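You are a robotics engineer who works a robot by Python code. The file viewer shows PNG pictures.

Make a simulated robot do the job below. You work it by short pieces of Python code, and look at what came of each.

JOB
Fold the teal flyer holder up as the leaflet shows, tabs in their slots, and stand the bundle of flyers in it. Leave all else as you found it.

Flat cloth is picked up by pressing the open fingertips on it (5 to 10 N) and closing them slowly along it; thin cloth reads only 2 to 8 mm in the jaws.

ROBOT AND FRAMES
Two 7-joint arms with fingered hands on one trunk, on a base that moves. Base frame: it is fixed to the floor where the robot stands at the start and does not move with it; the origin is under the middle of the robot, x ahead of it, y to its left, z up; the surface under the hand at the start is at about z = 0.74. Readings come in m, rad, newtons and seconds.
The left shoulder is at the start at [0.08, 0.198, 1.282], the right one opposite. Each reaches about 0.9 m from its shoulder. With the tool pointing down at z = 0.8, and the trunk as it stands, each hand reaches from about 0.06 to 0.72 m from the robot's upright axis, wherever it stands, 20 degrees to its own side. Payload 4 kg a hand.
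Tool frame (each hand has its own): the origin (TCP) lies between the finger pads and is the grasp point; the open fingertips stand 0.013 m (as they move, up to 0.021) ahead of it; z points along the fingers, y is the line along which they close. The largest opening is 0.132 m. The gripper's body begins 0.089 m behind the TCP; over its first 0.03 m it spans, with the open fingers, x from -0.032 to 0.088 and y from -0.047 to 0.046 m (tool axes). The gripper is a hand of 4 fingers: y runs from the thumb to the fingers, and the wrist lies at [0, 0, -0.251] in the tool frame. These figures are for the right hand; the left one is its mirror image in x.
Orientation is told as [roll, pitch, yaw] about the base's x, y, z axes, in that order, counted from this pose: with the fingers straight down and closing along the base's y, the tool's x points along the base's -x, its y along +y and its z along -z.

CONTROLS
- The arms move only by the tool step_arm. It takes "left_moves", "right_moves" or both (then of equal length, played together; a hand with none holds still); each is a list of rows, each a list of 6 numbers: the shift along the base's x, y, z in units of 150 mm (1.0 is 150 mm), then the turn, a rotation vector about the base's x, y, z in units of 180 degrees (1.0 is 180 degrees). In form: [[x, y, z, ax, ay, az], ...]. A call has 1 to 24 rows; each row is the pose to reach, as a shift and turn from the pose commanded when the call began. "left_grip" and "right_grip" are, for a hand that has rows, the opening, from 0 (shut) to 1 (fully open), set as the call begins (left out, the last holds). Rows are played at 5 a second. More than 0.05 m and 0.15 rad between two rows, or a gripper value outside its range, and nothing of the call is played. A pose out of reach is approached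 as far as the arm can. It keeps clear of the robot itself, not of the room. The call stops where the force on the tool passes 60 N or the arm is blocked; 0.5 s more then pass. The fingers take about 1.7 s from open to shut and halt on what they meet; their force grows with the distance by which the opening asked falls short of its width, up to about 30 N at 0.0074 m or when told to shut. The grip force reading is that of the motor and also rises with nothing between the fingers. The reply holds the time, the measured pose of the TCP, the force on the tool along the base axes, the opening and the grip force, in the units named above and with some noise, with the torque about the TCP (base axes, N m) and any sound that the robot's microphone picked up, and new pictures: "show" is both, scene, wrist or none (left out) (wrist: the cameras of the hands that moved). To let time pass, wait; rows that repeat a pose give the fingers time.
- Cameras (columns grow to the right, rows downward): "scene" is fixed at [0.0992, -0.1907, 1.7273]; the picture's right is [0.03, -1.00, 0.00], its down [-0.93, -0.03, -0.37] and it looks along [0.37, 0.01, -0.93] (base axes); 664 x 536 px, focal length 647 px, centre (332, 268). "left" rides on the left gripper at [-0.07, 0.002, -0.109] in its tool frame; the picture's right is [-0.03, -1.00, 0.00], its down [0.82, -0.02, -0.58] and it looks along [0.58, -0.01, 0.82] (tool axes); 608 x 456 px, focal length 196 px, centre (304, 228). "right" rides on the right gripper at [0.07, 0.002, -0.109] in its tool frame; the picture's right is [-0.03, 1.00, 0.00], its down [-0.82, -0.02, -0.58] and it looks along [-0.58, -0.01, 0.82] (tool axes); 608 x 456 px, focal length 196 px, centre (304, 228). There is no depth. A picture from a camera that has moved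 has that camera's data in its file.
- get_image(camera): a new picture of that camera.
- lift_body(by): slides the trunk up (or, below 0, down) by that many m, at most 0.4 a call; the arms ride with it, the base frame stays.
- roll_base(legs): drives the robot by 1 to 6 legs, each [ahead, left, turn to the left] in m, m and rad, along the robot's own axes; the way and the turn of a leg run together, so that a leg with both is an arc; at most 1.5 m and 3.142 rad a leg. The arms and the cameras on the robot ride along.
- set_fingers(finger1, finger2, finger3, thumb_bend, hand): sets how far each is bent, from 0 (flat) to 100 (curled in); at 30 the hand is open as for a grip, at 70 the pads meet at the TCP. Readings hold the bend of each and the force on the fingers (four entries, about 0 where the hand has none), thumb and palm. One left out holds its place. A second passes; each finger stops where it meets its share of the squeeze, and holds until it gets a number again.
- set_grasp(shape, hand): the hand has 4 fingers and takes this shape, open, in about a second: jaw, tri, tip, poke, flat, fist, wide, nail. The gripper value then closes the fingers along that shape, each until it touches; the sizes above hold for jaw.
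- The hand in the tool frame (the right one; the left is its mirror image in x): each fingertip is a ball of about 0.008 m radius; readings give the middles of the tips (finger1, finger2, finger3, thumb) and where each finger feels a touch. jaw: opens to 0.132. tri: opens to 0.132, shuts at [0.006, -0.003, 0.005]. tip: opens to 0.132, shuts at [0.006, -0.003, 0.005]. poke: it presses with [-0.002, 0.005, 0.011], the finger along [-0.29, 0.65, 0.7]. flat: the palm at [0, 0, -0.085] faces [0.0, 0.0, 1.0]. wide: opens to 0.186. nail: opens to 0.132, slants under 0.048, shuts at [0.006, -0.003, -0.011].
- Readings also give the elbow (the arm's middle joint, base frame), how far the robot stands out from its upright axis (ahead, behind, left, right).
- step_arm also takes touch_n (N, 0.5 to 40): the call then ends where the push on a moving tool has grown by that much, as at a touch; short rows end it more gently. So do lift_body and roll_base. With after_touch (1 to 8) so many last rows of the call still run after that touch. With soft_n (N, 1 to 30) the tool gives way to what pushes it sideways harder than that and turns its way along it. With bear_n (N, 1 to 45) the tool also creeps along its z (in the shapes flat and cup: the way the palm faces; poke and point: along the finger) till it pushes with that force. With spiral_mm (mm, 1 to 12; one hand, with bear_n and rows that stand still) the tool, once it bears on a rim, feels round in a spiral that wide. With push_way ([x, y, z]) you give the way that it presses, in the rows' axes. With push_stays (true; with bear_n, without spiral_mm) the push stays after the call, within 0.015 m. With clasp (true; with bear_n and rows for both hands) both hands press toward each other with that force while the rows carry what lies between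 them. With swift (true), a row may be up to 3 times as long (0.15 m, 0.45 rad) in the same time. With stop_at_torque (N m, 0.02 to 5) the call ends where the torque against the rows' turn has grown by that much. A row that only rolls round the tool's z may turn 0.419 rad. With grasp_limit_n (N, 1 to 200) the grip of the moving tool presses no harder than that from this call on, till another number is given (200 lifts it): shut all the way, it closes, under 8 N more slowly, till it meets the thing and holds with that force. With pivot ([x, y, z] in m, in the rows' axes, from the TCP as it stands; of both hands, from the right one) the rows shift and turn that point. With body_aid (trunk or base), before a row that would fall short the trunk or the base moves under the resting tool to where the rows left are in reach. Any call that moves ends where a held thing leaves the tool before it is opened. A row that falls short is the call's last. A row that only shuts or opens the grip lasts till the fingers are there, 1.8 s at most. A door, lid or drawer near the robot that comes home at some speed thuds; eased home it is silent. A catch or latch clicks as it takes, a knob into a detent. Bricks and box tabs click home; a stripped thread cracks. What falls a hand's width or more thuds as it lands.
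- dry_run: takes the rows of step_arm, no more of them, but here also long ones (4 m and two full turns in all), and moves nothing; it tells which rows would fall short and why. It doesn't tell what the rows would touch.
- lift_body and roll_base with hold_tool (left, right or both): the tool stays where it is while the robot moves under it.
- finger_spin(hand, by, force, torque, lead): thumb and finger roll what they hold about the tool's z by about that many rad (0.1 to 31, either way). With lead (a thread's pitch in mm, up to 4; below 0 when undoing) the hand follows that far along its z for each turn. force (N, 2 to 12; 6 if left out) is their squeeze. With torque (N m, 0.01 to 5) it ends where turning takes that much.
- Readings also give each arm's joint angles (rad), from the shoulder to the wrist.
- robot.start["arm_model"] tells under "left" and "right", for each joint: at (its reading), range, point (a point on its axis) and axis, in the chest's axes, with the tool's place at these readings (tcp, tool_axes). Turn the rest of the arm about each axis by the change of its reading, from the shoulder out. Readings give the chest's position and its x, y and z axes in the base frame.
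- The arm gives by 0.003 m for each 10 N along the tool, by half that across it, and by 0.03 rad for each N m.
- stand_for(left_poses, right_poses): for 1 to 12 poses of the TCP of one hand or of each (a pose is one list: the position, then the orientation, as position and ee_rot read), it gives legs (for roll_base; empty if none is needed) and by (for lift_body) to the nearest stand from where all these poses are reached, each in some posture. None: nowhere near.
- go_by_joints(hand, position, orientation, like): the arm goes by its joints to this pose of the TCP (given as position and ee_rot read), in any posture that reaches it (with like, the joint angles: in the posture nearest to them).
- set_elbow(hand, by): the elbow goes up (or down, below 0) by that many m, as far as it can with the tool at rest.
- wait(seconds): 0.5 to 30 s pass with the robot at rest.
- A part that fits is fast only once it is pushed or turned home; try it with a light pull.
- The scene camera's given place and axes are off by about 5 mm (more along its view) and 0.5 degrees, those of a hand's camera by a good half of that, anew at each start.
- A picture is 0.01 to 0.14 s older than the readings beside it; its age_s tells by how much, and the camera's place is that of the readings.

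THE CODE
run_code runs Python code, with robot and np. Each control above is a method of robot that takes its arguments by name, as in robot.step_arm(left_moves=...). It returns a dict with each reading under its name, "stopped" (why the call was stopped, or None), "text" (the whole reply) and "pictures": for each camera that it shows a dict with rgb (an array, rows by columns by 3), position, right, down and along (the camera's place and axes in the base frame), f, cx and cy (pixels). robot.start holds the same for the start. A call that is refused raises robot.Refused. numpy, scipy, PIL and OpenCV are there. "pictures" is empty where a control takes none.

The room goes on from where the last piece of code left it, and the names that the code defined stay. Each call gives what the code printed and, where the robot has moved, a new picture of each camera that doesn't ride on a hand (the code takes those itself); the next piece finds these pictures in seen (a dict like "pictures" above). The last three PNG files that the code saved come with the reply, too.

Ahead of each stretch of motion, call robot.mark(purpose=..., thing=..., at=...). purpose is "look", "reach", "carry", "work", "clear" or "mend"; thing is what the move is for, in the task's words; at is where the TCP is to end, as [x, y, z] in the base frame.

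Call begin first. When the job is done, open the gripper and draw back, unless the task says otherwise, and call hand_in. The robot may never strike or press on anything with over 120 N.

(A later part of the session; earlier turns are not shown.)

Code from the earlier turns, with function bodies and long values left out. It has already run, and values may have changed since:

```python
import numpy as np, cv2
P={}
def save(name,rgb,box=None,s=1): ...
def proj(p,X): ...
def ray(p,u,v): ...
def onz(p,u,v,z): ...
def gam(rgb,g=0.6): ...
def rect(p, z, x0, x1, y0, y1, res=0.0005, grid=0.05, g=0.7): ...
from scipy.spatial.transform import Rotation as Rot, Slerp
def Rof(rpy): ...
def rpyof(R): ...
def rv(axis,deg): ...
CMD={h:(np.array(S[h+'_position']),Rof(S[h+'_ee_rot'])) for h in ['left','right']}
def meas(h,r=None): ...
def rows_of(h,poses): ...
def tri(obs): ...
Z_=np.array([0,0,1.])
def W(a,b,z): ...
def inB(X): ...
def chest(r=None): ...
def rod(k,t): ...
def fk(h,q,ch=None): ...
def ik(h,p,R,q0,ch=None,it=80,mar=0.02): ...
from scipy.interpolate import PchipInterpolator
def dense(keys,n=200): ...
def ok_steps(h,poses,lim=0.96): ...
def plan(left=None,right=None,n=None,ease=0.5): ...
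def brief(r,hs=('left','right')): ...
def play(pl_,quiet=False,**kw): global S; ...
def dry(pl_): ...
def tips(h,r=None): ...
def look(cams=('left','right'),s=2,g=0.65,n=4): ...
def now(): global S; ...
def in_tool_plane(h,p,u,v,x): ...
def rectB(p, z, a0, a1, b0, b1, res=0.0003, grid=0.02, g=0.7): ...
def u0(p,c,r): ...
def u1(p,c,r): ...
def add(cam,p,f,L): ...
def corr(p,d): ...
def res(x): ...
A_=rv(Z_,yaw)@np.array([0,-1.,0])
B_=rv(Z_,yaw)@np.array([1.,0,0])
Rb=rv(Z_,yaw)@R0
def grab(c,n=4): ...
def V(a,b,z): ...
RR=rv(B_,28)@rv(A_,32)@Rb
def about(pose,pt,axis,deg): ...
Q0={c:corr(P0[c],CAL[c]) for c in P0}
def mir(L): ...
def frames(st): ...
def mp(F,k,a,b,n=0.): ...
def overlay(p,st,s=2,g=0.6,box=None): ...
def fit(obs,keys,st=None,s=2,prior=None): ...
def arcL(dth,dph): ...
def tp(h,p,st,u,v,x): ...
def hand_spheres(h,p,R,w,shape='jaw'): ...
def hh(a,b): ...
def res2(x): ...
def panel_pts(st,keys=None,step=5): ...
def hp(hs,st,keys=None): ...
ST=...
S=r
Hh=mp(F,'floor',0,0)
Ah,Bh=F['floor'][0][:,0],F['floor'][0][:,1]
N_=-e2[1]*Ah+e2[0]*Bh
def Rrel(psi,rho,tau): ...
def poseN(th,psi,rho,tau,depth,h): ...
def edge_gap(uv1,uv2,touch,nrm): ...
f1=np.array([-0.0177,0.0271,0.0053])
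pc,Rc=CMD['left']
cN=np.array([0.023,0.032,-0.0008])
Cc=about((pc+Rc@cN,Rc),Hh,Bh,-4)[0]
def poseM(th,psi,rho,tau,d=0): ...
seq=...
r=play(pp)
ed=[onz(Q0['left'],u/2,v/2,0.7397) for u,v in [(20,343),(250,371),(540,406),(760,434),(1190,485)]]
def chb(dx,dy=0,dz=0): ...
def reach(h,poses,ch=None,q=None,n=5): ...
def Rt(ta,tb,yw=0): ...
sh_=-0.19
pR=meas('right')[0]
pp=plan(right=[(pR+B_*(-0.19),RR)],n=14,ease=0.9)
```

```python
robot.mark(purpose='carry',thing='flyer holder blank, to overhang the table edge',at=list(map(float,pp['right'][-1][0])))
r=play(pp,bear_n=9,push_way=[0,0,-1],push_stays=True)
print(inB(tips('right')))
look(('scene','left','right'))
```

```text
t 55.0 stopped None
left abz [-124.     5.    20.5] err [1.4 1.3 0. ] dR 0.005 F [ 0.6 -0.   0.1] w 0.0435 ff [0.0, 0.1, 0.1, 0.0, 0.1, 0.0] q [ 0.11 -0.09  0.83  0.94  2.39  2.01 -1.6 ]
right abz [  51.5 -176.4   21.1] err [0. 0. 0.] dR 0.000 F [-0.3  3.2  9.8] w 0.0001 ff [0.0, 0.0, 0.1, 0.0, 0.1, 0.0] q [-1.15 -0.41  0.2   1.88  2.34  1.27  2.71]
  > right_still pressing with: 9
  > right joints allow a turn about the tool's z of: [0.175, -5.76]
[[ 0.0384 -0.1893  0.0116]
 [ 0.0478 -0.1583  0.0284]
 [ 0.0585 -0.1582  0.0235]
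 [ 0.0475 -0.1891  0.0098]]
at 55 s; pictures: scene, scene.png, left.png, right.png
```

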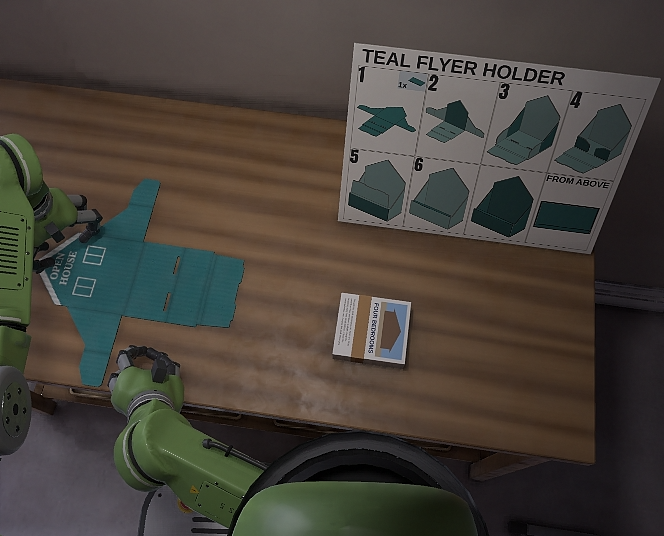

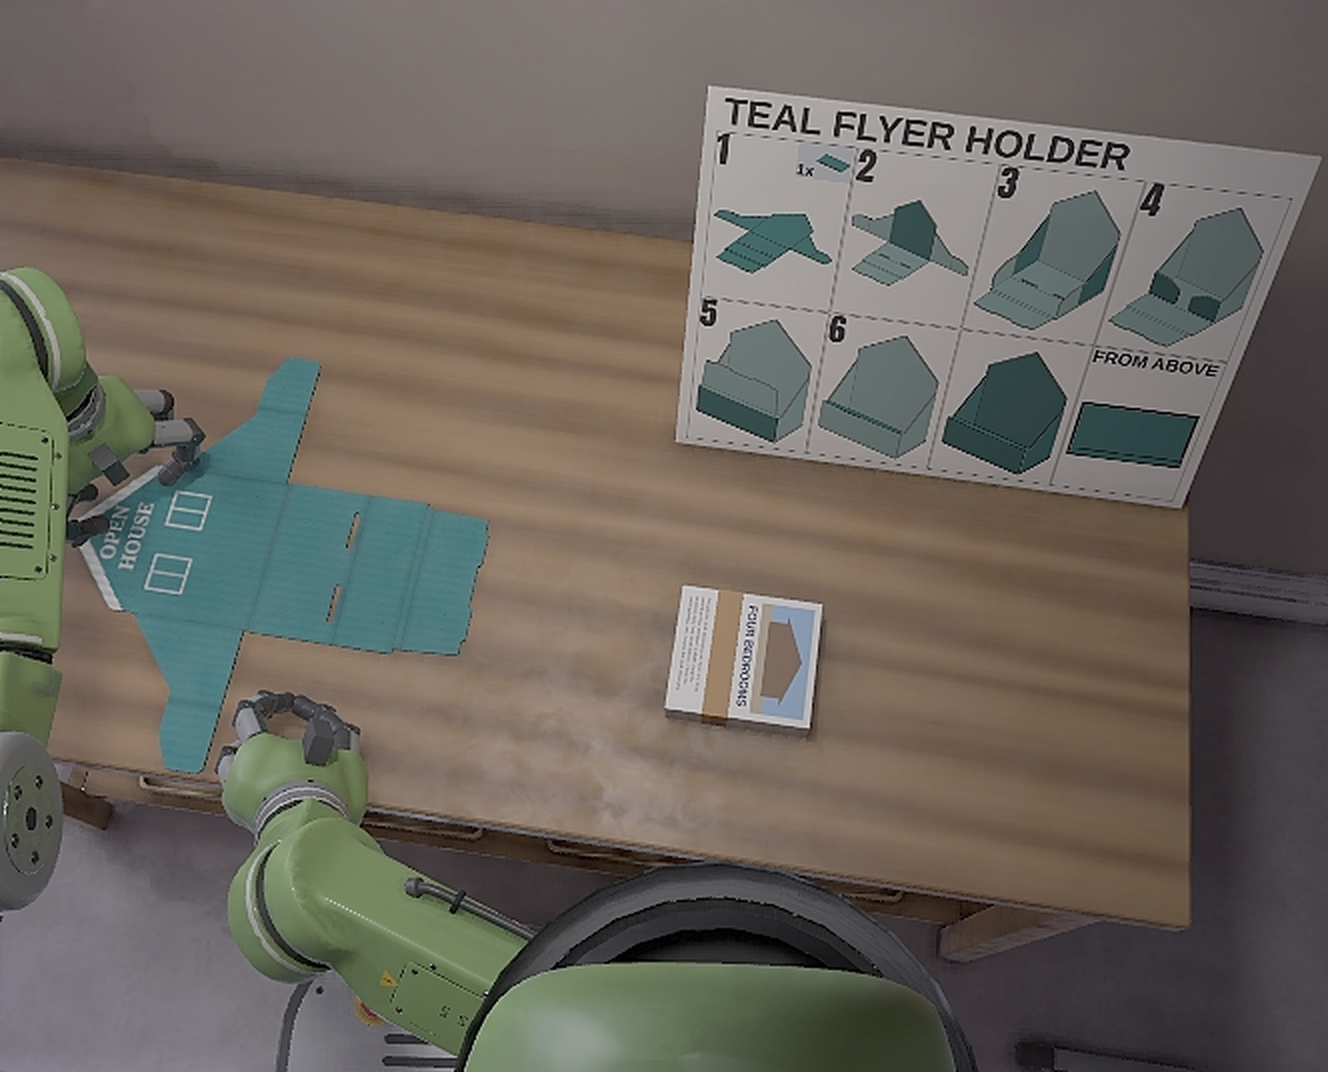

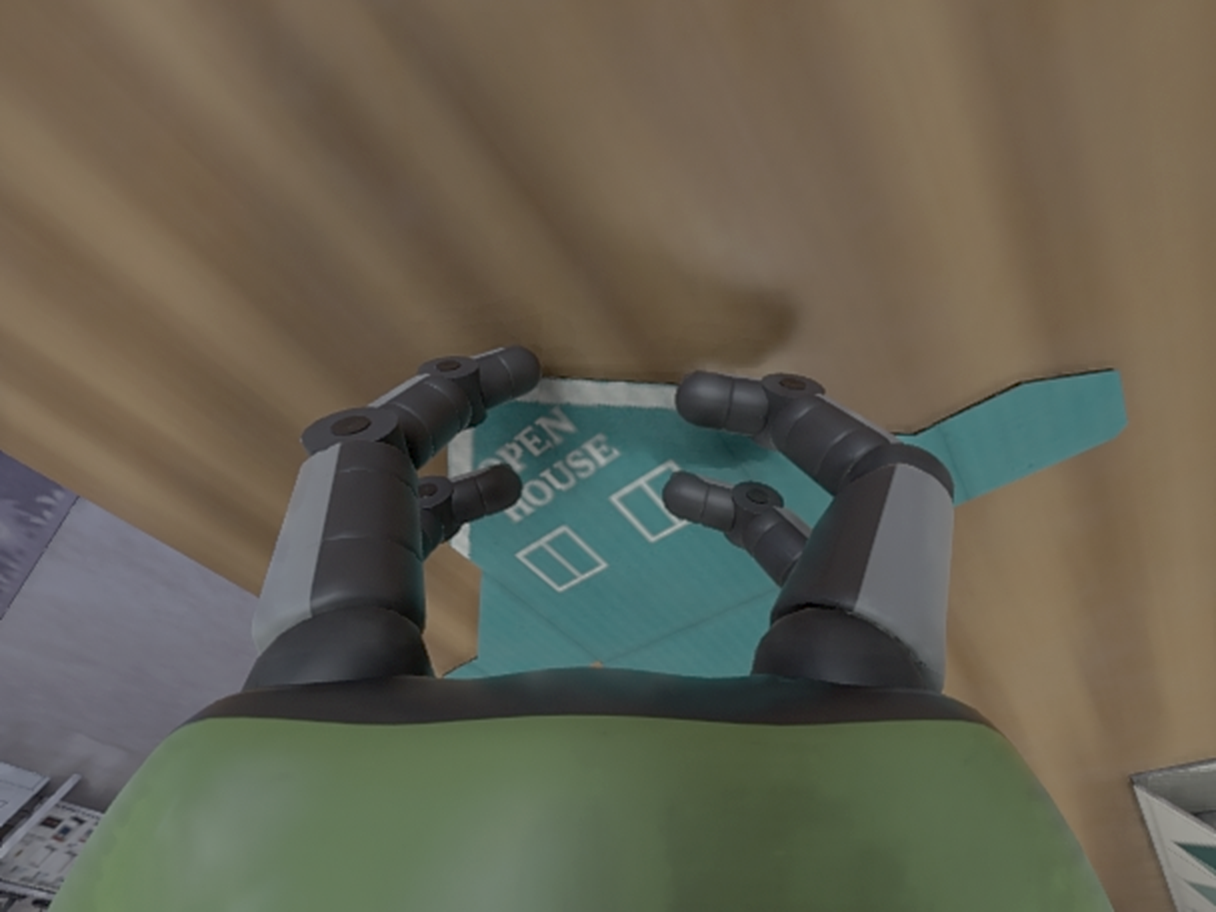

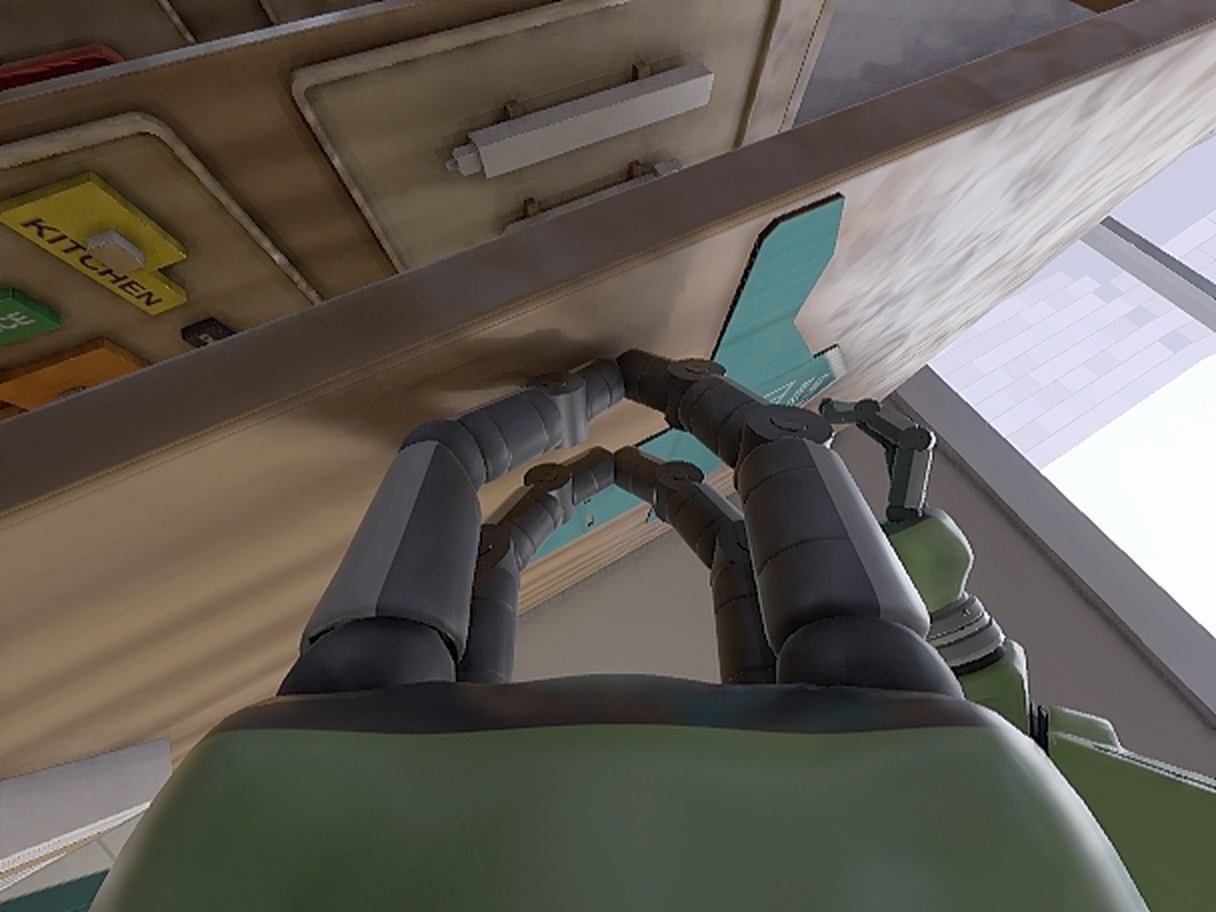

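```python
ST['back']=0
ST=fit([('scene','floor',0,65.7,292,485),('scene','floor',0,-65.7,245,632),('scene','front',117.3,65.7,430,505),('scene','front',117.3,-65.7,392,653),('scene','inner',170,58.3,487,521),('scene','inner',170,-58.3,459,655),
 ('scene','back',-114.4,-64.2,110,608),('scene','back',-114.4,64.2,161,466),('scene','eF',-32.5,182.5,290,359),('scene','eN',-32.5,-182.5,163,767)],['da','db','dyaw'])
F=frames(ST)
RLd=rv(Z_,45+ST['dyaw'])@Rb
pD=mp(F,'floor',-80,50); pD[2]=0.7418+0.013+0.004
for t in robot.start['left_fingertips']:
    X=pD+RLd@np.array(t); print(F['floor'][0].T@(X-F['floor'][1]))
sh_=-0.2425-inB(mp(F,'back',-105,-64.2))[1]; print('shift',sh_, 'floor centre after',inB(mp(F,'floor',50,0)+B_*sh_))
pL_=meas('left')[0]
pp=plan(left=[(0.5*(pL_+pD)+Z_*0.018,RLd),(pD+Z_*0.006,RLd)],right=[(CMD['right'][0]+Z_*0.022+A_*0.005,RR)],n=10)
dry(pp)
CMs=dict(CMD); CMD['left']=(pD,RLd); reach('left',[(pD,RLd),(pD+B_*sh_,RLd)]); CMD.update(CMs)
print(hh(hand_spheres('left',pD+B_*sh_,RLd,0.132),hand_spheres('right',*pp['right'][-1],0)))
```

```text
{'da': -1.4, 'db': -34.3, 'dyaw': -1.9} res [-0.3 -0.8  1.3 -0.1 -0.8 -0.5 -0.7  0.7  0.8  0.2 -0.7  0.4  0.4  0.2 -0.9 -0.4  0.5 -1.   0.6  1. ]
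[-0.1451  0.0105  0.0131]
[-0.1198 -0.0148  0.0136]
[-0.0149  0.0897  0.0133]
[-0.0405  0.1153  0.0133]
shift -0.14761413429715112 floor centre after [ 0.0486 -0.1836  0.0009]
every row is in reach
left fingertips at the last pose, as now bent (base frame): [[0.527, 0.253, 0.759], [0.494, 0.237, 0.772], [0.533, 0.187, 0.776], [0.561, 0.209, 0.776]]
right fingertips at the last pose, as now bent (base frame): [[0.308, 0.119, 0.768], [0.337, 0.106, 0.785], [0.336, 0.096, 0.78], [0.306, 0.11, 0.767]]
   [ 0.05 -0.02  0.8   0.87  2.46  2.04 -1.66] err 0.000 elbow [0.22 0.2  1.02] wrist [0.53 0.22 1.01]
   [ 0.13 -0.64  1.03  1.32  2.41  2.12 -1.77] err 0.000 elbow [0.08 0.2  1.  ] wrist [0.38 0.24 1.01]
0.07359933059051725
at 55 s; pictures: scene
```

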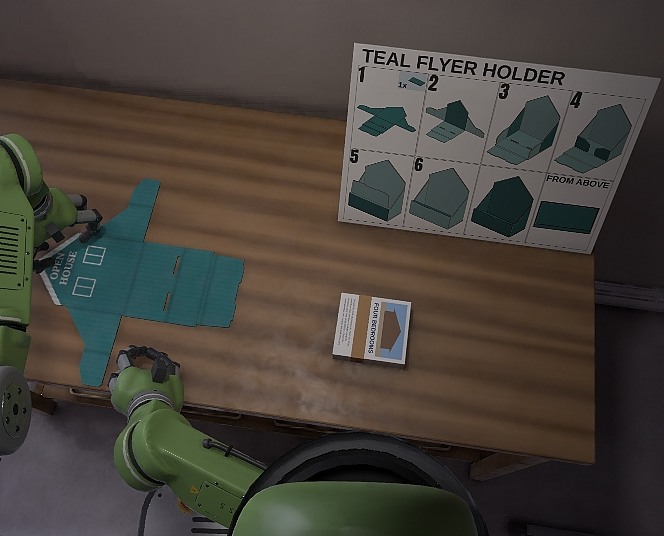

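```python
robot.mark(purpose='mend',thing='flyer holder blank, to slide it',at=list(map(float,pD)))
r=play(pp,left_grip=1.0)
print(r['left_fingertips'],inB(tips('left')))
look(('left',))
```

```text
t 58.1 stopped None
left abz [-79.   20.6  25.6] err [0.6 2.2 0.8] dR 0.006 F [-0.5  0.2 -0.4] w 0.1316 ff [0.0, 0.1, 0.1, 0.1, 0.0, 0.0] q [ 0.05 -0.03  0.82  0.88  2.44  2.06 -1.66]
right abz [  57.  -179.    37.4] err [ 0.5 -2.6 -5.7] dR 0.002 F [ 0.7 -0.9 -0.4] w 0.0001 ff [0.0, 0.0, 0.0, 0.0, 0.0, 0.0] q [-1.16 -0.44  0.23  1.93  2.33  1.34  2.66]
  > left joints allow a turn about the tool's z of: [1.396, -4.712]
  > right joints allow a turn about the tool's z of: [0.349, -5.76]
[[-0.0186, 0.0738, 0.0059], [0.0182, 0.0738, 0.005], [0.0177, -0.0739, 0.0044], [-0.0181, -0.0737, 0.005]] [[-0.1454 -0.0166  0.0196]
 [-0.1201 -0.0433  0.0205]
 [-0.0132  0.0586  0.0213]
 [-0.0379  0.0844  0.0207]]
at 58 s; pictures: scene, left.png
```

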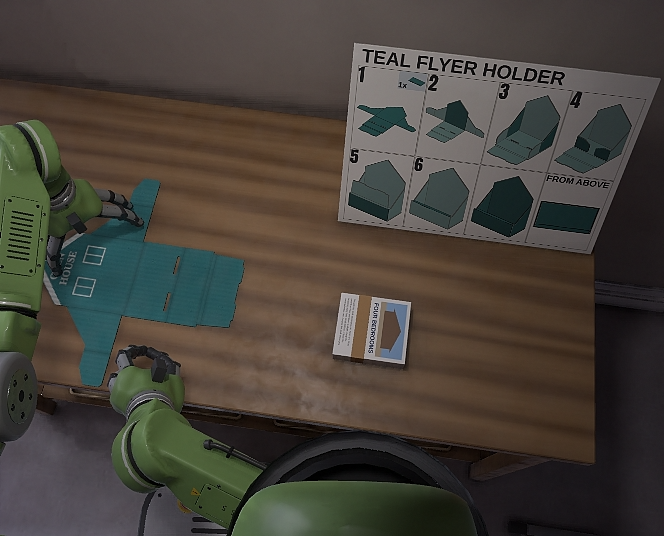

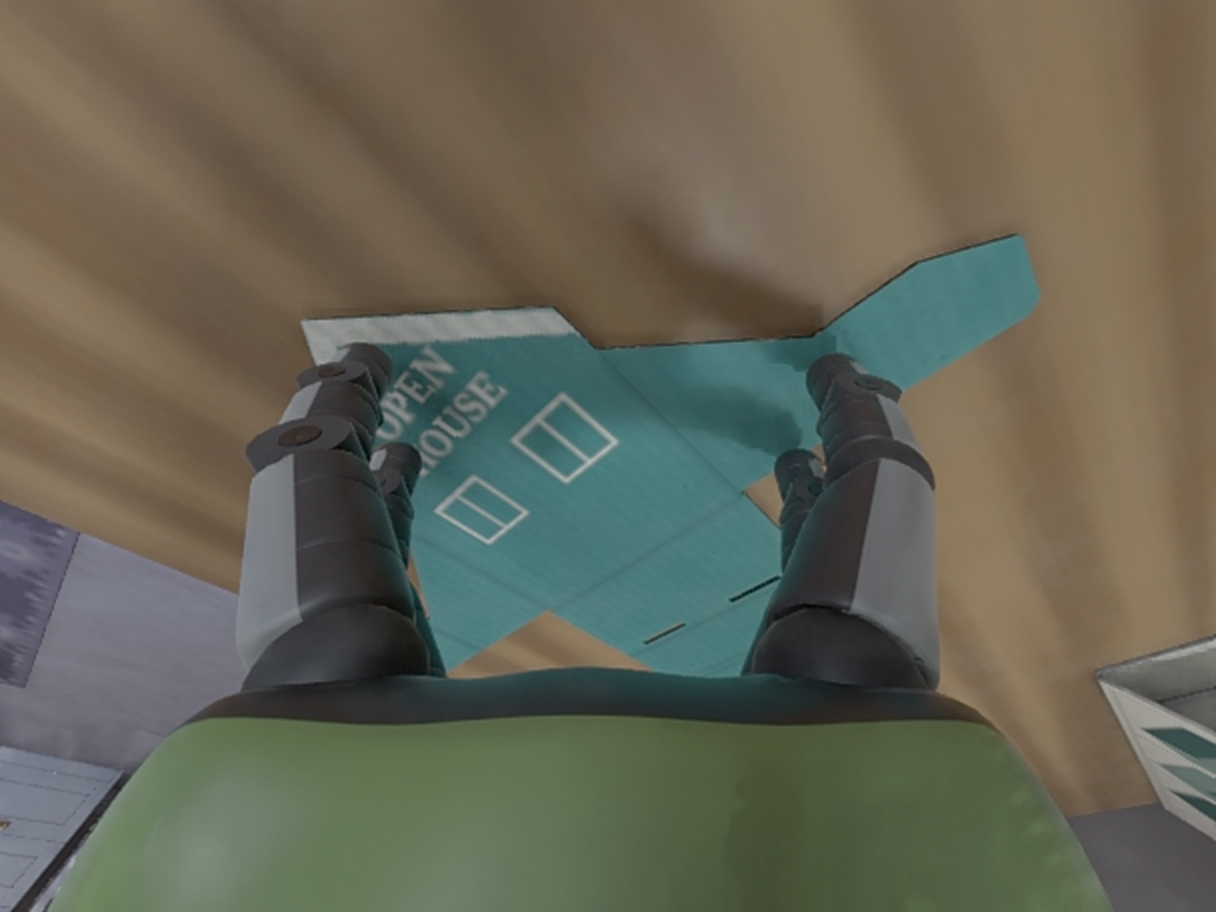

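```python
CMD['right']=(meas('right')[0],RR)
robot.mark(purpose='carry',thing='flyer holder blank, to overhang the table edge',at=list(map(float,pD+B_*sh_)))
p0=pD-Z_*0.002
r=play({'left':[(pD+Z_*0.001,RLd),(p0,RLd),(p0,RLd),(p0,RLd)]+[(p0-B_*d,RLd) for d in (0.004,0.012,0.022,0.032,0.04)]},bear_n=7,push_way=[0,0,-1],push_stays=True)
look(('left',))
```

```text
t 60.3 stopped None
left abz [-78.7 -16.5  14.1] err [0. 0. 0.] dR 0.000 F [0.8 2.  6.1] w 0.1317 ff [1.6, 2.7, 1.0, 0.0, 1.2, 0.0] q [ 0.06 -0.18  0.87  1.    2.44  2.07 -1.68]
right abz [  57.2 -179.3   37.4] err [ 0.2 -0.4  0. ] dR 0.004 F [ 0.7  0.3 -0.4] w 0.0001 ff [0.0, 0.1, 0.0, 0.0, 0.1, 0.1] q [-1.16 -0.44  0.23  1.93  2.33  1.34  2.66]
  > left_still pressing with: 7
  > left_touch: [[-0.0181, 0.0742, 0.0126], [0.0183, 0.0736, 0.0118], [0.0175, -0.0741, 0.0117], [-0.0181, -0.0738, 0.0118]]
  > left joints allow a turn about the tool's z of: [1.396, -4.712]
at 60 s; pictures: scene, left.png
```

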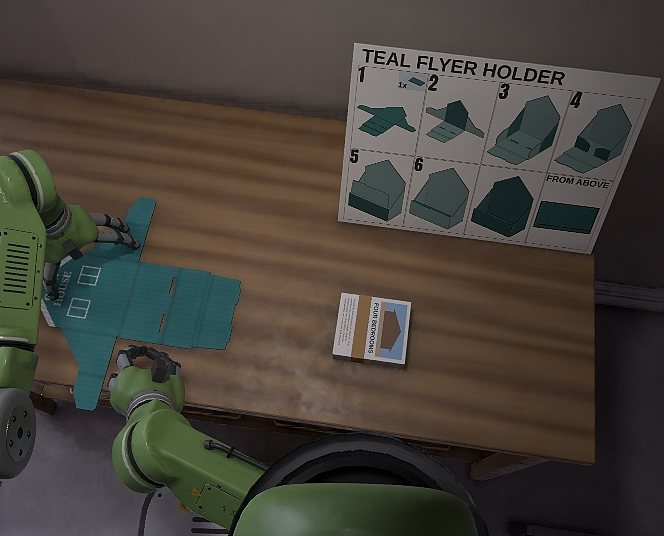

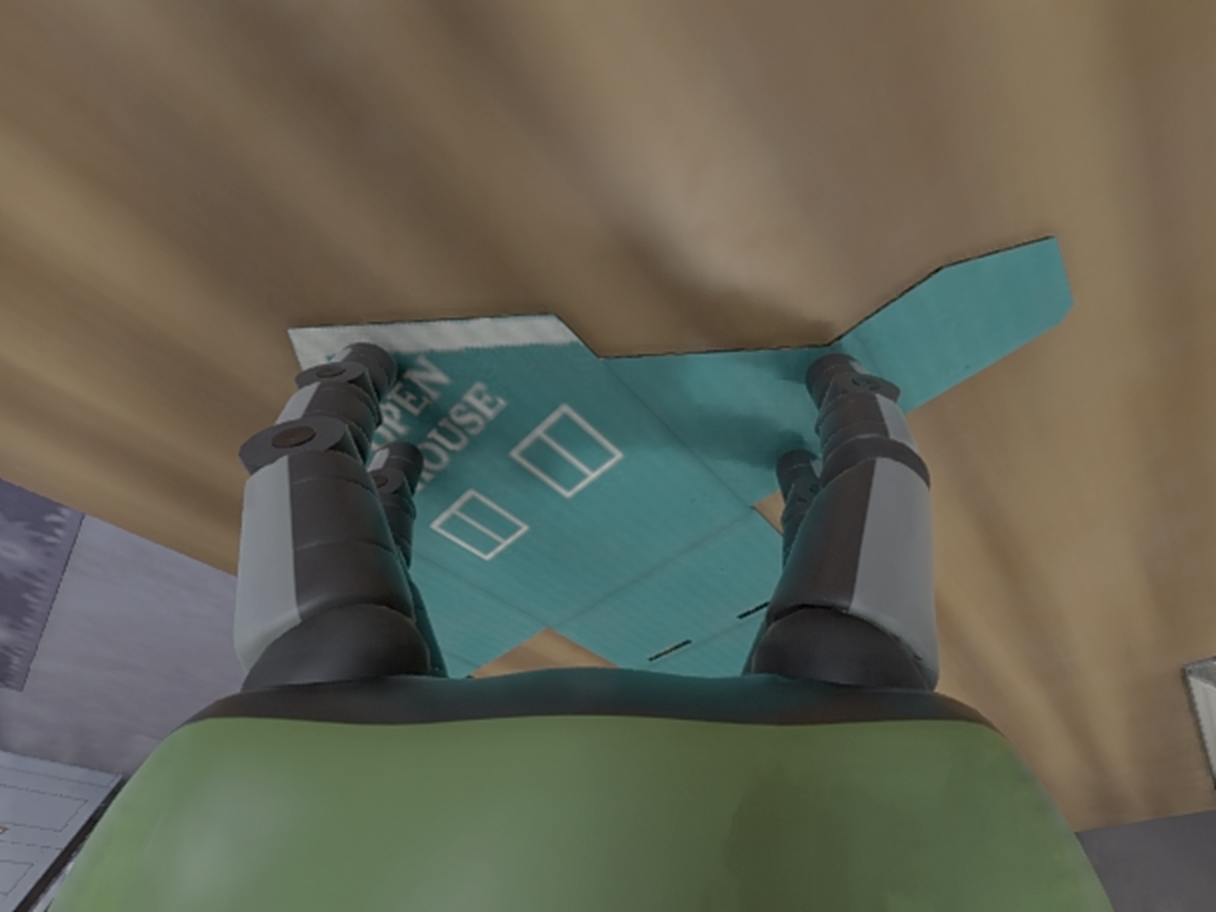

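```python
p1=CMD['left'][0]; CMD['left']=(p1,RLd)
pp=plan(left=[(p1+B_*(sh_+0.04-0.003),RLd)],n=9,ease=0.9)
r=play(pp,bear_n=6,push_way=[0,0,-1],push_stays=True)
look(('scene','left','right'))
```

```text
t 62.6 stopped None
left abz [ -79.  -129.    15.1] err [0. 0. 0.] dR 0.000 F [0.5 2.7 6. ] w 0.1307 ff [1.4, 2.4, 1.8, 0.0, 0.6, 0.1] q [ 0.12 -0.63  1.    1.34  2.42  2.1  -1.76]
right abz [  57.2 -179.4   37.5] err [ 0.2 -0.5  0.1] dR 0.004 F [-0.1 -0.1  0. ] w 0.0001 ff [0.0, 0.1, 0.0, 0.0, 0.1, 0.0] q [-1.16 -0.44  0.23  1.93  2.33  1.34  2.66]
  > left_still pressing with: 6
  > left_touch: [[-0.0178, 0.0726, 0.0125], [0.0175, 0.0732, 0.0115], [0.0178, -0.0741, 0.0117], [-0.0193, -0.074, 0.0119]]
  > left joints allow a turn about the tool's z of: [1.222, -4.887]
at 63 s; pictures: scene, scene.png, left.png, right.png
```

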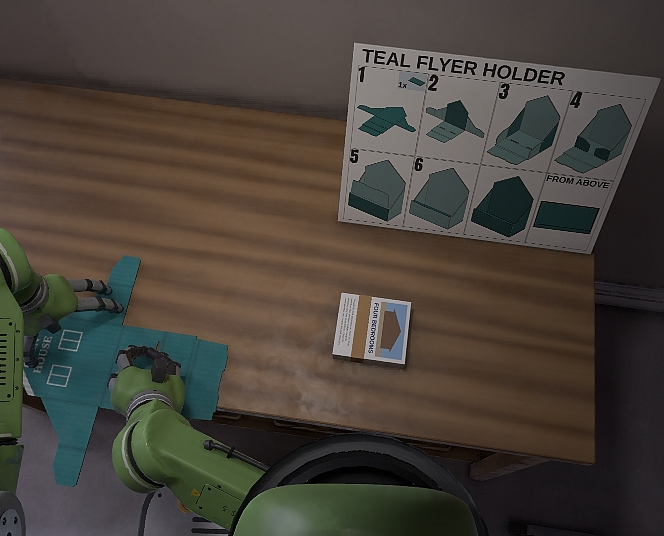

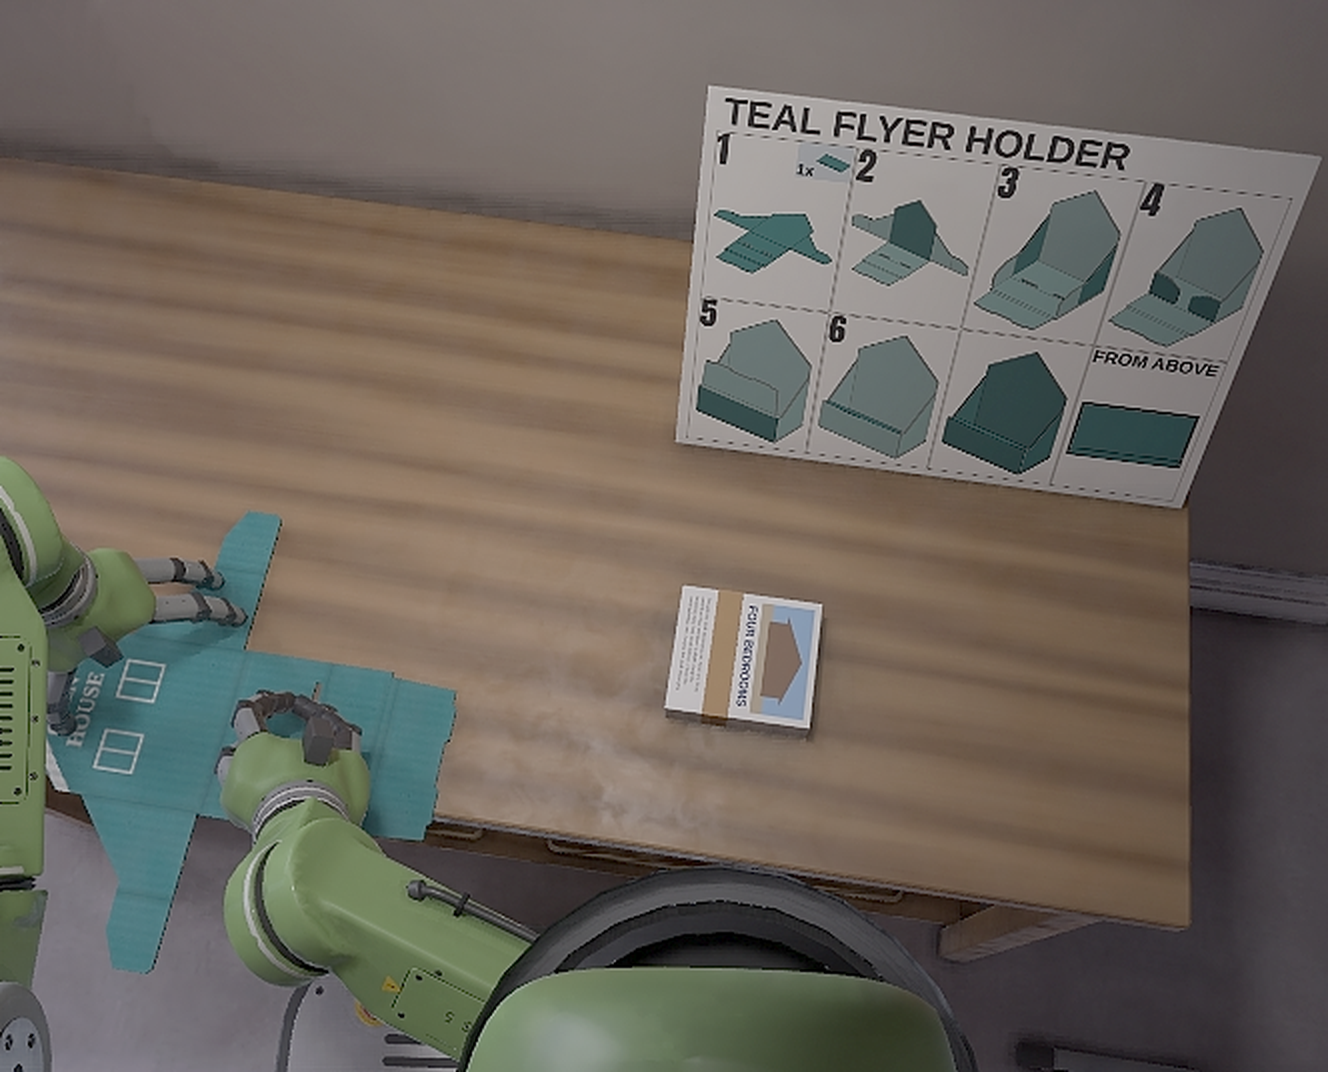

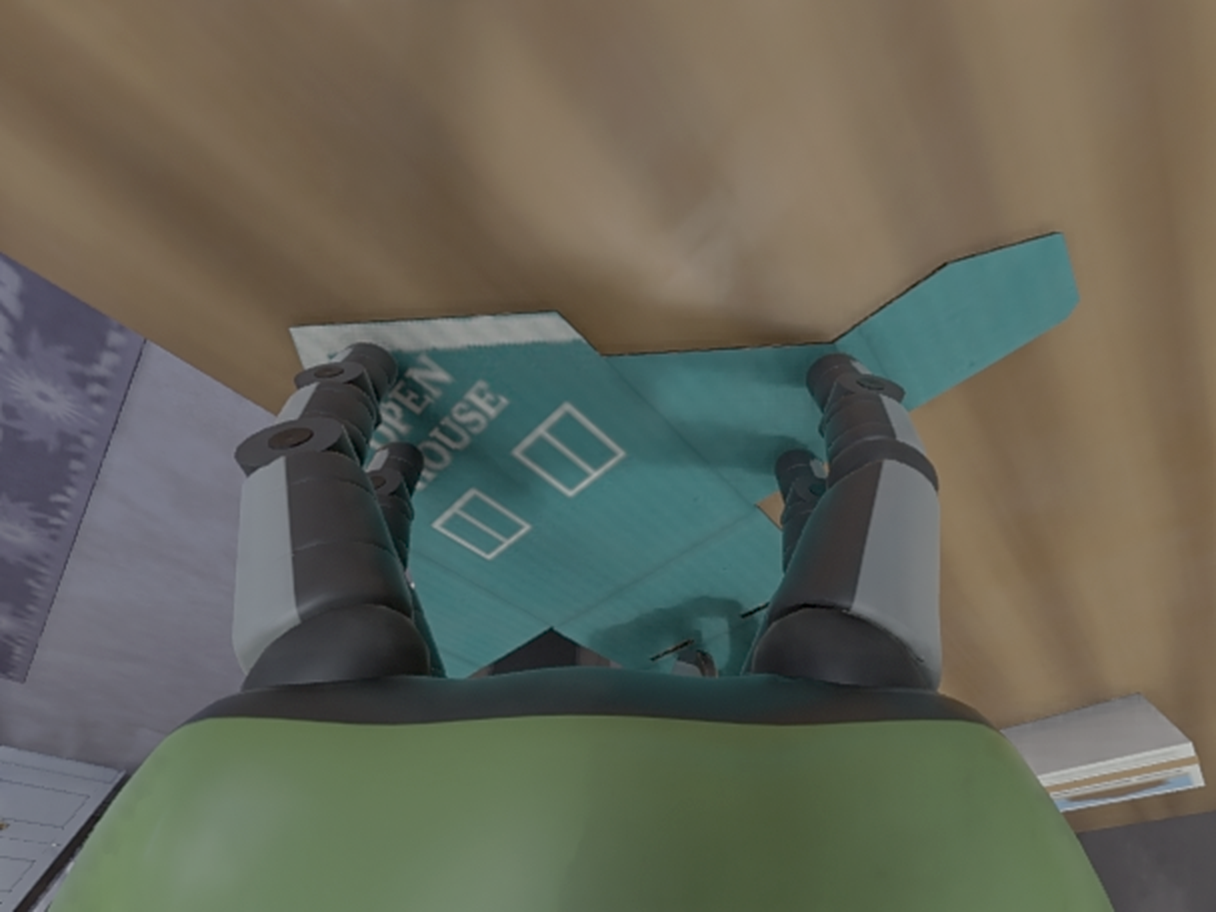

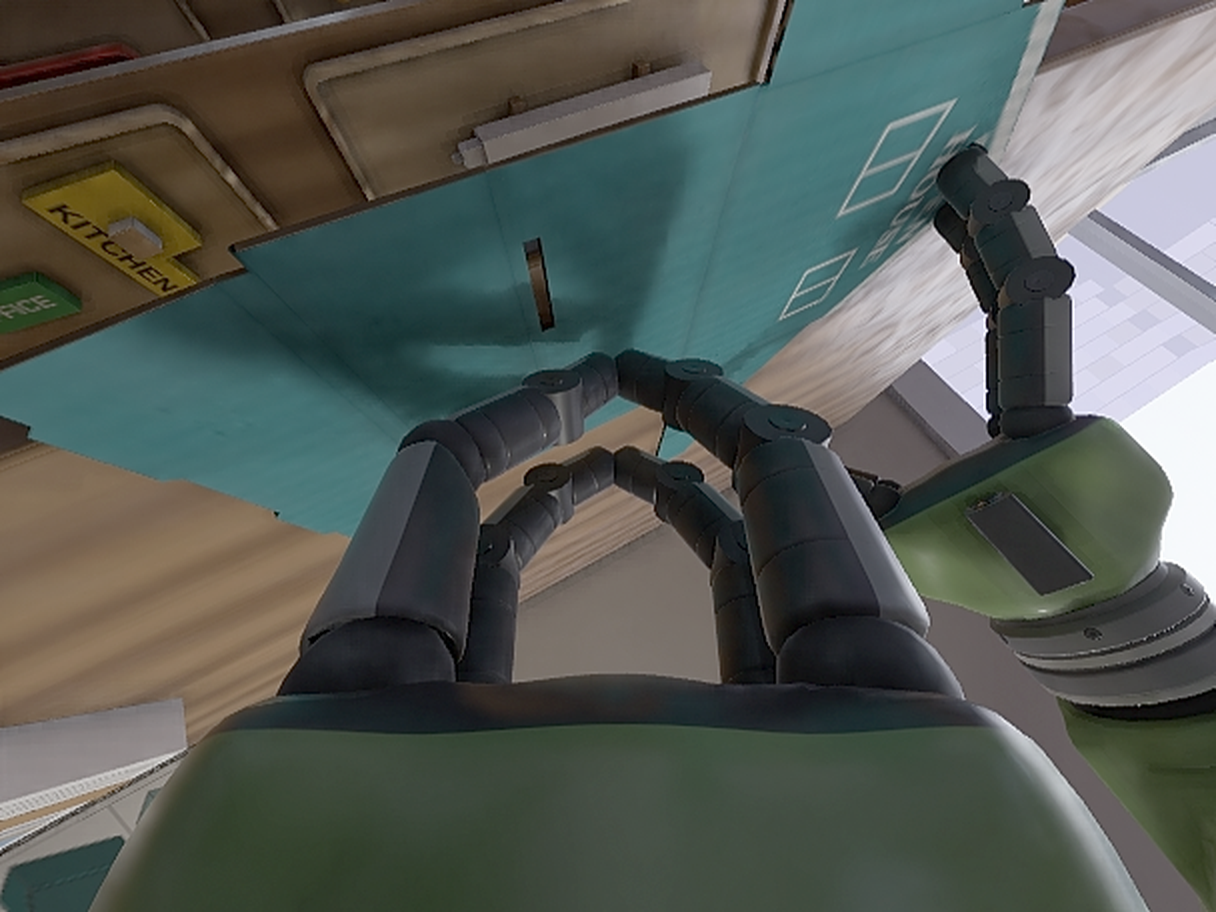

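```python
ST['db']=-185
oS=[('scene','floor',0,65.7,247,651),('scene','floor',0,-65.7,199,815),('scene','front',117.3,65.7,394,673),('scene','inner',170,58.3,455,690),('scene','inner',170,-58.3,423,840),('scene','eF',-32.5,182.5,249,513)]
oL=[('left','back',-170.3,0,290,328),('left','back',-114.4,64.2,557,312),('left','floor',0,-65.7,553,628),('left','floor',0,65.7,759,507),('left','eF',-32.5,182.5,1059,233)]
oR=[('right','floor',0,-65.7,760,85),('right','front',117.3,-65.7,231,248),('right','floor',62.3,-48,532,240),('right','floor',62.3,-16.3,548,328),('right','back',-92.5,-43.5,955,100),('right','back',-61.5,-12.5,838,215)]
for o in (oS,oL,oR): fit(o,['da','db','dyaw'])
ST=fit(oS+oL+oR,['da','db','dyaw'])
ST2=fit([('scene','eN',-32.5,-182.5,113,967),('scene','eN',-8,-182.5,149,972)],['sN'])
print('table edge',inB(np.array([onz(P['scene'],u/2,v/2,0.7397) for u,v in [(436,817),(600,836),(1188,925)]])), inB(np.array([onz(P['left'],u/2,v/2,0.7397) for u,v in [(0,255),(270,412)]])),inB(np.array([onz(P['right'],u/2,v/2,0.7397) for u,v in [(1040,72),(1210,10),(5,452)]])))
F=frames(ST); print(inB(mp(F,'back',-105,-64.2)),inB(mp(F,'back',-114.4,-64.2)),inB(mp(F,'inner',150,-60)))
```

```text
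{'da': -1.2, 'db': -180.9, 'dyaw': -1.5} res [ 0.5 -0.2  1.   0.3 -1.  -0.3  0.2  0.6 -0.2  0.3 -0.5 -1. ]
{'da': -1.5, 'db': -180.1, 'dyaw': -1.7} res [-0.2 -0.5  0.4  1.1  0.2  0.3 -0.9  0.7  0.2 -0.6]
{'da': -2.3, 'db': -179.9, 'dyaw': -1.6} res [-3.  -0.2  4.1 -0.1 -0.6 -1.7  0.  -1.4 -2.2 -1.  -2.8  0. ]
{'da': -1.7, 'db': -180.0, 'dyaw': -1.7} res [ 0.4 -0.7  0.6 -0.3 -1.1 -0.6  0.1  0.5 -0.7  0.1 -0.2 -1.5 -0.5 -0.6  0.1  0.9  0.2  0.3 -1.   0.6  0.1 -1.1 -3.8 -0.3  1.7 -0.5 -1.7 -1.8 -0.9 -1.3 -2.8
 -0.7 -3.4  0.3]
{'sN': -3.5} res [ 0.9  0.5 -1.   0.8]
table edge [[ 0.1737 -0.2248 -0.0003]
 [ 0.2989 -0.2231 -0.0003]
 [ 0.7356 -0.2321 -0.0003]] [[-0.2391 -0.2128 -0.0003]
 [-0.1658 -0.2126 -0.0003]] [[-0.1491 -0.2155 -0.0003]
 [-0.2618 -0.2115 -0.0003]
 [ 0.179  -0.2265 -0.0003]]
[-0.1085 -0.2411  0.0009] [-0.1179 -0.2408  0.0009] [ 0.1465 -0.2444  0.0009]
at 63 s; pictures: none, as the robot has not moved
```

```python
Hh=mp(F,'floor',0,0); Ah,Bh=F['floor'][0][:,0],F['floor'][0][:,1]
def Rh(ta,tb,yw=0): return rv(Z_,ST['dyaw'])@Rt(ta,tb,yw)
def hook(th,ap,bp,n,yw,tb,ta,w=0.045):
    st=dict(ST);st['back']=th; R=Rh(ta,tb,yw)
    return (mp(frames(st),'back',ap,bp,n)-R@np.array([0.018,w/2+0.008,-0.011]),R)
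def table_clear(hs):
    X=inB(hs[0]); be=-0.2185-0.025*X[:,0]
    d=np.hypot(np.maximum(0,be-X[:,1]),np.maximum(0,X[:,2]+0.0003))
    return round(float((d-hs[1]).min()*1000),1)
def parts(hs): 
    nm=['A+','A-','B+','B-']
    return {**{nm[i]:(hs[0][14*i:14*i+14],hs[1][14*i:14*i+14]) for i in range(4)},'body':(hs[0][56:],hs[1][56:])}
pRh=mp(F,'floor',56,8); pRh[2]=0.7418+0.009; pRh=pRh-RR@np.array([0.018,-0.005,0.005])
Rs=hand_spheres('right',pRh,RR,0)
KF=np.array([(0,-105,-53,-12,88,27,15),(10,-105,-52,-12,82,27,14),(25,-105,-50,-11,68,26,11),(45,-110,-45,-10,45,20,4),(70,-124,-30,-9,18,8,-8),(90,-136,-18,-9,0,0,-8)],float)
fK=PchipInterpolator(KF[:,0],KF[:,1:])
for th in [0,5,10,18,25,35,45,55,70,80,90]:
    w=0.045 if th<60 else 0.02
    q=hook(th,*fK(th),w); st=dict(ST);st['back']=th; hs=hand_spheres('left',*q,w,'nail')
    print(th,{k:min(hp(v,st,['back','sN','eN']).values()) for k,v in parts(hs).items()},'tab',table_clear(hs),'R',round(hh(hs,Rs)*1000))
print('R vs back',[hp(Rs,{**ST,'back':t},['back','sN','eN']) for t in (90,100,110)])
_=reach('left',[hook(th,*fK(th)) for th in (0,25,45,70,90)])
```

```text
0 {'A+': 2.2, 'A-': 15.2, 'B+': 2.5, 'B-': 5.3, 'body': 50.2} tab 4.8 R 82
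5 {'A+': 2.3, 'A-': 12.8, 'B+': 2.4, 'B-': 5.5, 'body': 52.7} tab 5.6 R 84
10 {'A+': 2.4, 'A-': 10.6, 'B+': 2.5, 'B-': 5.9, 'body': 54.9} tab 7.1 R 86
18 {'A+': 3.0, 'A-': 8.3, 'B+': 2.4, 'B-': 7.4, 'body': 56.1} tab 17.7 R 86
25 {'A+': 4.5, 'A-': 7.7, 'B+': 2.1, 'B-': 9.7, 'body': 55.3} tab 29.3 R 77
35 {'A+': 8.3, 'A-': 7.5, 'B+': 1.7, 'B-': 14.2, 'body': 54.7} tab 46.6 R 63
45 {'A+': 11.3, 'A-': 10.5, 'B+': 1.1, 'B-': 20.6, 'body': 48.0} tab 64.2 R 51
55 {'A+': 13.1, 'A-': 16.7, 'B+': 0.6, 'B-': 29.0, 'body': 37.9} tab 81.8 R 40
70 {'A+': 10.1, 'A-': 6.0, 'B+': 0.2, 'B-': 16.0, 'body': 30.2} tab 106.6 R 45
80 {'A+': 5.6, 'A-': 12.5, 'B+': 0.1, 'B-': 17.7, 'body': 34.0} tab 119.6 R 30
90 {'A+': 0.4, 'A-': 17.8, 'B+': 0.2, 'B-': 17.8, 'body': 41.3} tab 129.2 R 14
R vs back [{'back': 27.0, 'sN': 47.2, 'eN': 77.0}, {'back': 15.8, 'sN': 35.1, 'eN': 70.1}, {'back': 2.6, 'sN': 22.9, 'eN': 64.1}]
   [ 0.37 -0.87  0.37  2.01  2.84  1.15 -0.91] err 0.000 elbow [-0.08  0.13  1.01] wrist [0.2  0.24 0.95]
   [ 0.32 -0.92  0.48  2.1   2.79  1.39 -1.28] err 0.000 elbow [-0.08  0.14  1.01] wrist [0.21 0.24 1.  ]
   [ 0.24 -0.92  0.66  2.09  2.65  1.77 -1.71] err 0.000 elbow [-0.06  0.16  1.01] wrist [0.24 0.23 1.05]
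   [ 0.15 -0.91  1.01  1.86  2.43  2.37 -2.35] err 0.000 elbow [0.   0.19 1.01] wrist [0.29 0.23 1.1 ]
   [-0.09 -0.95  1.27  1.65  2.24  2.59 -2.61] err 0.000 elbow [0.03 0.2  1.03] wrist [0.32 0.18 1.12]
at 63 s; pictures: none, as the robot has not moved
```

```python
KF=np.array([(0,-106,-53,-12,90,26,18),(10,-106,-52,-12,83,26,16),(25,-106,-50,-11,68,25,12),(45,-110,-45,-10,45,20,4),(70,-124,-30,-9,18,8,-8),(90,-136,-18,-9,0,0,-8)],float)
fK=PchipInterpolator(KF[:,0],KF[:,1:])
robot.mark(purpose='work',thing='hold down the floor panel of the flyer holder',at=list(map(float,pRh)))
r=play({'right':[(pRh+Z_*0.007,RR),(pRh+Z_*0.003,RR)]},quiet=True)
r=play({'right':[(pRh+Z_*0.001,RR)]*5},bear_n=10,push_way=[0,0,-1],push_stays=True)
print(inB(tips('right')))
q0=hook(0,*fK(0)); pre=(q0[0]-Bh*0.027,q0[1])
pc,Rc=CMD['left']; CMD['left']=(pc-Z_*0.002,RLd)
sl=Slerp([0,1],Rot.from_matrix([RLd,q0[1]]))
ppA=plan(left=[(pc+Z_*0.028-Bh*0.004,sl(0.08).as_matrix()),(pre[0]+Z_*0.05+Bh*0.02,sl(0.8).as_matrix()),(pre[0]+Z_*0.032,pre[1])],n=12)
ppB={'left':[(pre[0]+Z_*d,pre[1]) for d in (0.022,0.010,0.002)]+[(q0[0]-Bh*d,q0[1]) for d in (0.024,0.016,0.007,0.0)]}
print([min(hp(hand_spheres('left',*k,0.132),ST).values()) for k in ppA['left']])
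print([min(hp(hand_spheres('left',*k,0.045,'nail'),ST).values()) for k in ppB['left']],[table_clear(hand_spheres('left',*k,0.045,'nail')) for k in ppB['left']])
dry({'left':ppA['left']+ppB['left']})
```

```text
t 64.8 stopped None
left abz [ -78.6 -129.4   15.2] err [ 0.3 -0.4  0.1] dR 0.003 F [0.  1.9 6. ] w 0.1316 ff [0.9, 2.3, 2.0, 0.0, 1.0, 0.0] q [ 0.13 -0.63  1.    1.34  2.42  2.1  -1.76]
right abz [  57.1 -160.4   24.7] err [0. 0. 0.] dR 0.000 F [ 2.8  0.6 11.3] w 0.0001 ff [0.0, 0.0, 0.0, 0.1, 0.1, 0.1] q [-1.08 -0.41  0.21  1.88  2.4   1.26  2.62]
  > left_mean force: [2.05, -0.53, 6.15]
  > left_still pressing with: 6
  > left_touch: [[-0.0178, 0.0756, 0.0117], [0.0184, 0.0736, 0.0125], [0.018, -0.0744, 0.0121], [-0.0178, -0.0738, 0.0121]]
  > right_mean force: [0.39, -3.8, 10.0]
  > right_still pressing with: 10
  > right joints allow a turn about the tool's z of: [0.349, -5.76]
[[ 0.044  -0.1733  0.0152]
 [ 0.0532 -0.1422  0.0318]
 [ 0.064  -0.1421  0.027 ]
 [ 0.0541 -0.1727  0.013 ]]
[16.7, 25.5, 24.0, 21.7, 19.0, 16.1, 17.4, 22.1, 27.1, 30.8, 35.4, 38.3]
[9.8, 7.0, 6.8, 4.9, 4.0, 2.8, 2.4] [28.6, 16.6, 8.6, 6.6, 6.6, 6.6, 5.9]
left hand would fall short: row 7, 8, 9, 10, 11, 12, 13, 14, 15, 16, 17, 18, 19 (row 7: the arm would meet the robot's body; short by 0.015 m and 0.087 rad; no clear posture reaches the last pose from here; it does with the base 0.071 m ahead and 0.071 to the left; it does with the tool turned by [0.192, 0.122, 0.14] rad about the base axes; with body_aid the robot looks for a place from which the rows are in reach)
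left fingertips at the last pose, as now bent (base frame): [[0.255, 0.324, 0.707], [0.252, 0.29, 0.696], [0.381, 0.253, 0.758], [0.385, 0.287, 0.769]]
at 65 s; pictures: scene
```

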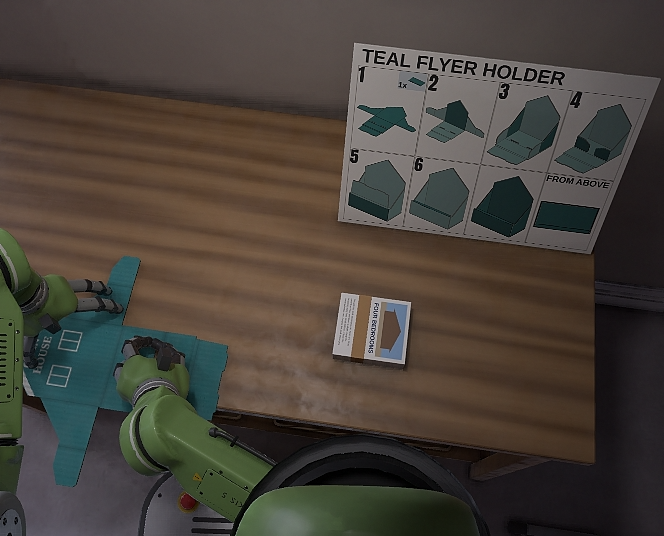

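```python
def dryq(h,poses):
    t=robot.dry_run(**{h+'_moves':rows_of(h,poses)})['text'].split('\n')[0]; return t[:230]
for tb,ta in [(22,18),(22,8),(22,0),(26,0),(24,28)]:
    q=hook(0,-106,-53,-11,90,tb,ta); print(tb,ta,dryq('left',[(q[0]-Bh*0.027+Z_*0.04,q[1]),(q[0]-Bh*0.027,q[1]),q]))
for dx in (0.06,0.1,0.14,0.18):
    L=[(pre[0]+Z_*0.04,pre[1]),pre,q0]+[hook(th,*fK(th)) for th in (25,45,70,90)]
    print(dx,dryq('left',[(p+np.array([dx,0,0]),R) for p,R in L]))
```

```text
22 18 left hand would fall short: row 1, 2, 3 (row 1: the arm would meet the robot's body; short by 0.055 m and 0.436 rad; the last pose is in reach with the trunk moved by -0.25 m; with body_aid the robot looks for a place from which t
22 8 left hand would fall short: row 1, 2, 3 (row 1: the arm would meet the robot's body; short by 0.048 m and 0.367 rad; the last pose is in reach with the trunk moved by 0.15 m; with body_aid the robot looks for a place from which th
22 0 left hand would fall short: row 1, 2, 3 (row 1: the arm would meet the robot's body; short by 0.039 m and 0.314 rad; the last pose is in reach with the trunk moved by 0.1 m; with body_aid the robot looks for a place from which the
26 0 left hand would fall short: row 1, 2, 3 (row 1: the arm would meet the robot's body; short by 0.044 m and 0.367 rad; the last pose is in reach with the trunk moved by 0.15 m; with body_aid the robot looks for a place from which th
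24 28 left hand would fall short: row 1, 2, 3 (row 1: the arm would meet the robot's body; short by 0.069 m and 0.576 rad; another posture of the arm reaches the last pose; with body_aid the robot looks for a place from which the rows a
0.06 left hand would fall short: row 1, 2, 3, 4 (row 1: the arm would meet the robot's body; short by 0.026 m and 0.349 rad; another posture of the arm reaches the last pose; with body_aid the robot looks for a place from which the row
0.1 left hand would fall short: row 1, 2 (row 1: the arm would meet the robot's body; short by 0.008 m and 0.122 rad; another posture of the arm reaches the last pose; with body_aid the robot looks for a place from which the rows are 
0.14 every row is in reach
0.18 every row is in reach
at 65 s; pictures: scene
```

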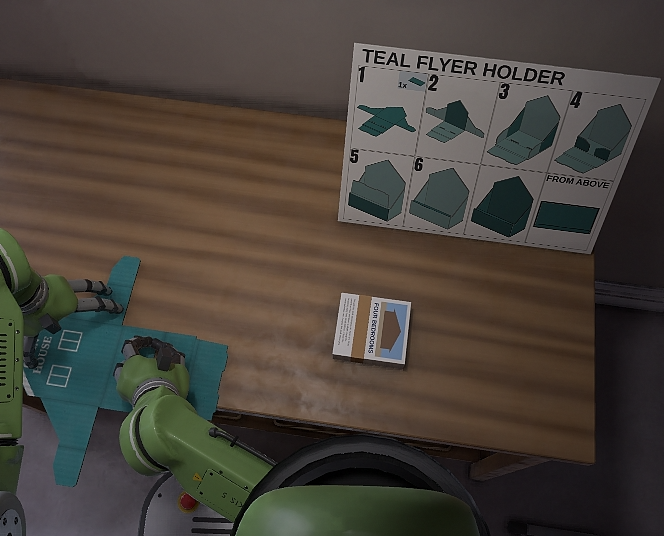

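```python
robot.mark(purpose='reach',thing='overhanging edge of the back panel',at=list(map(float,q0[0])))
r=robot.roll_base(legs=[[-0.15,0,0]],hold_tool='both'); S=r; brief(r); print(r['robot x, y, heading'],r['chest position'])
look(('scene','left','right'))
```

```text
t 68.8 stopped None
left abz [ -79.4 -130.6   14.2] err [-0.4 -1.6  1.1] dR 0.009 F [-0.2 -0.9  6.1] w 0.1312 ff [0.8, 1.9, 1.9, 0.1, 1.4, 0.1] q [ 0.08 -0.    0.78  0.88  2.47  2.02 -1.67]
right abz [  56.  -160.6   25.1] err [-1.1 -0.2  0.4] dR 0.001 F [2.9 0.3 9.7] w 0.0001 ff [0.1, 0.0, 0.0, 0.0, 0.1, 0.0] q [-0.68 -0.11  0.22  1.6   2.72  1.16  2.2 ]
  > left_still pressing with: 6
  > left_touch: [[-0.0184, 0.0742, 0.012], [0.0184, 0.0741, 0.0106], [0.018, -0.0729, 0.0117], [-0.0179, -0.0731, 0.0125]]
  > right_still pressing with: 10
[-0.1489, 0.0034, 0.0] [-0.1491, 0.0002, 1.2797]
at 69 s; pictures: scene, scene.png, left.png, right.png
```

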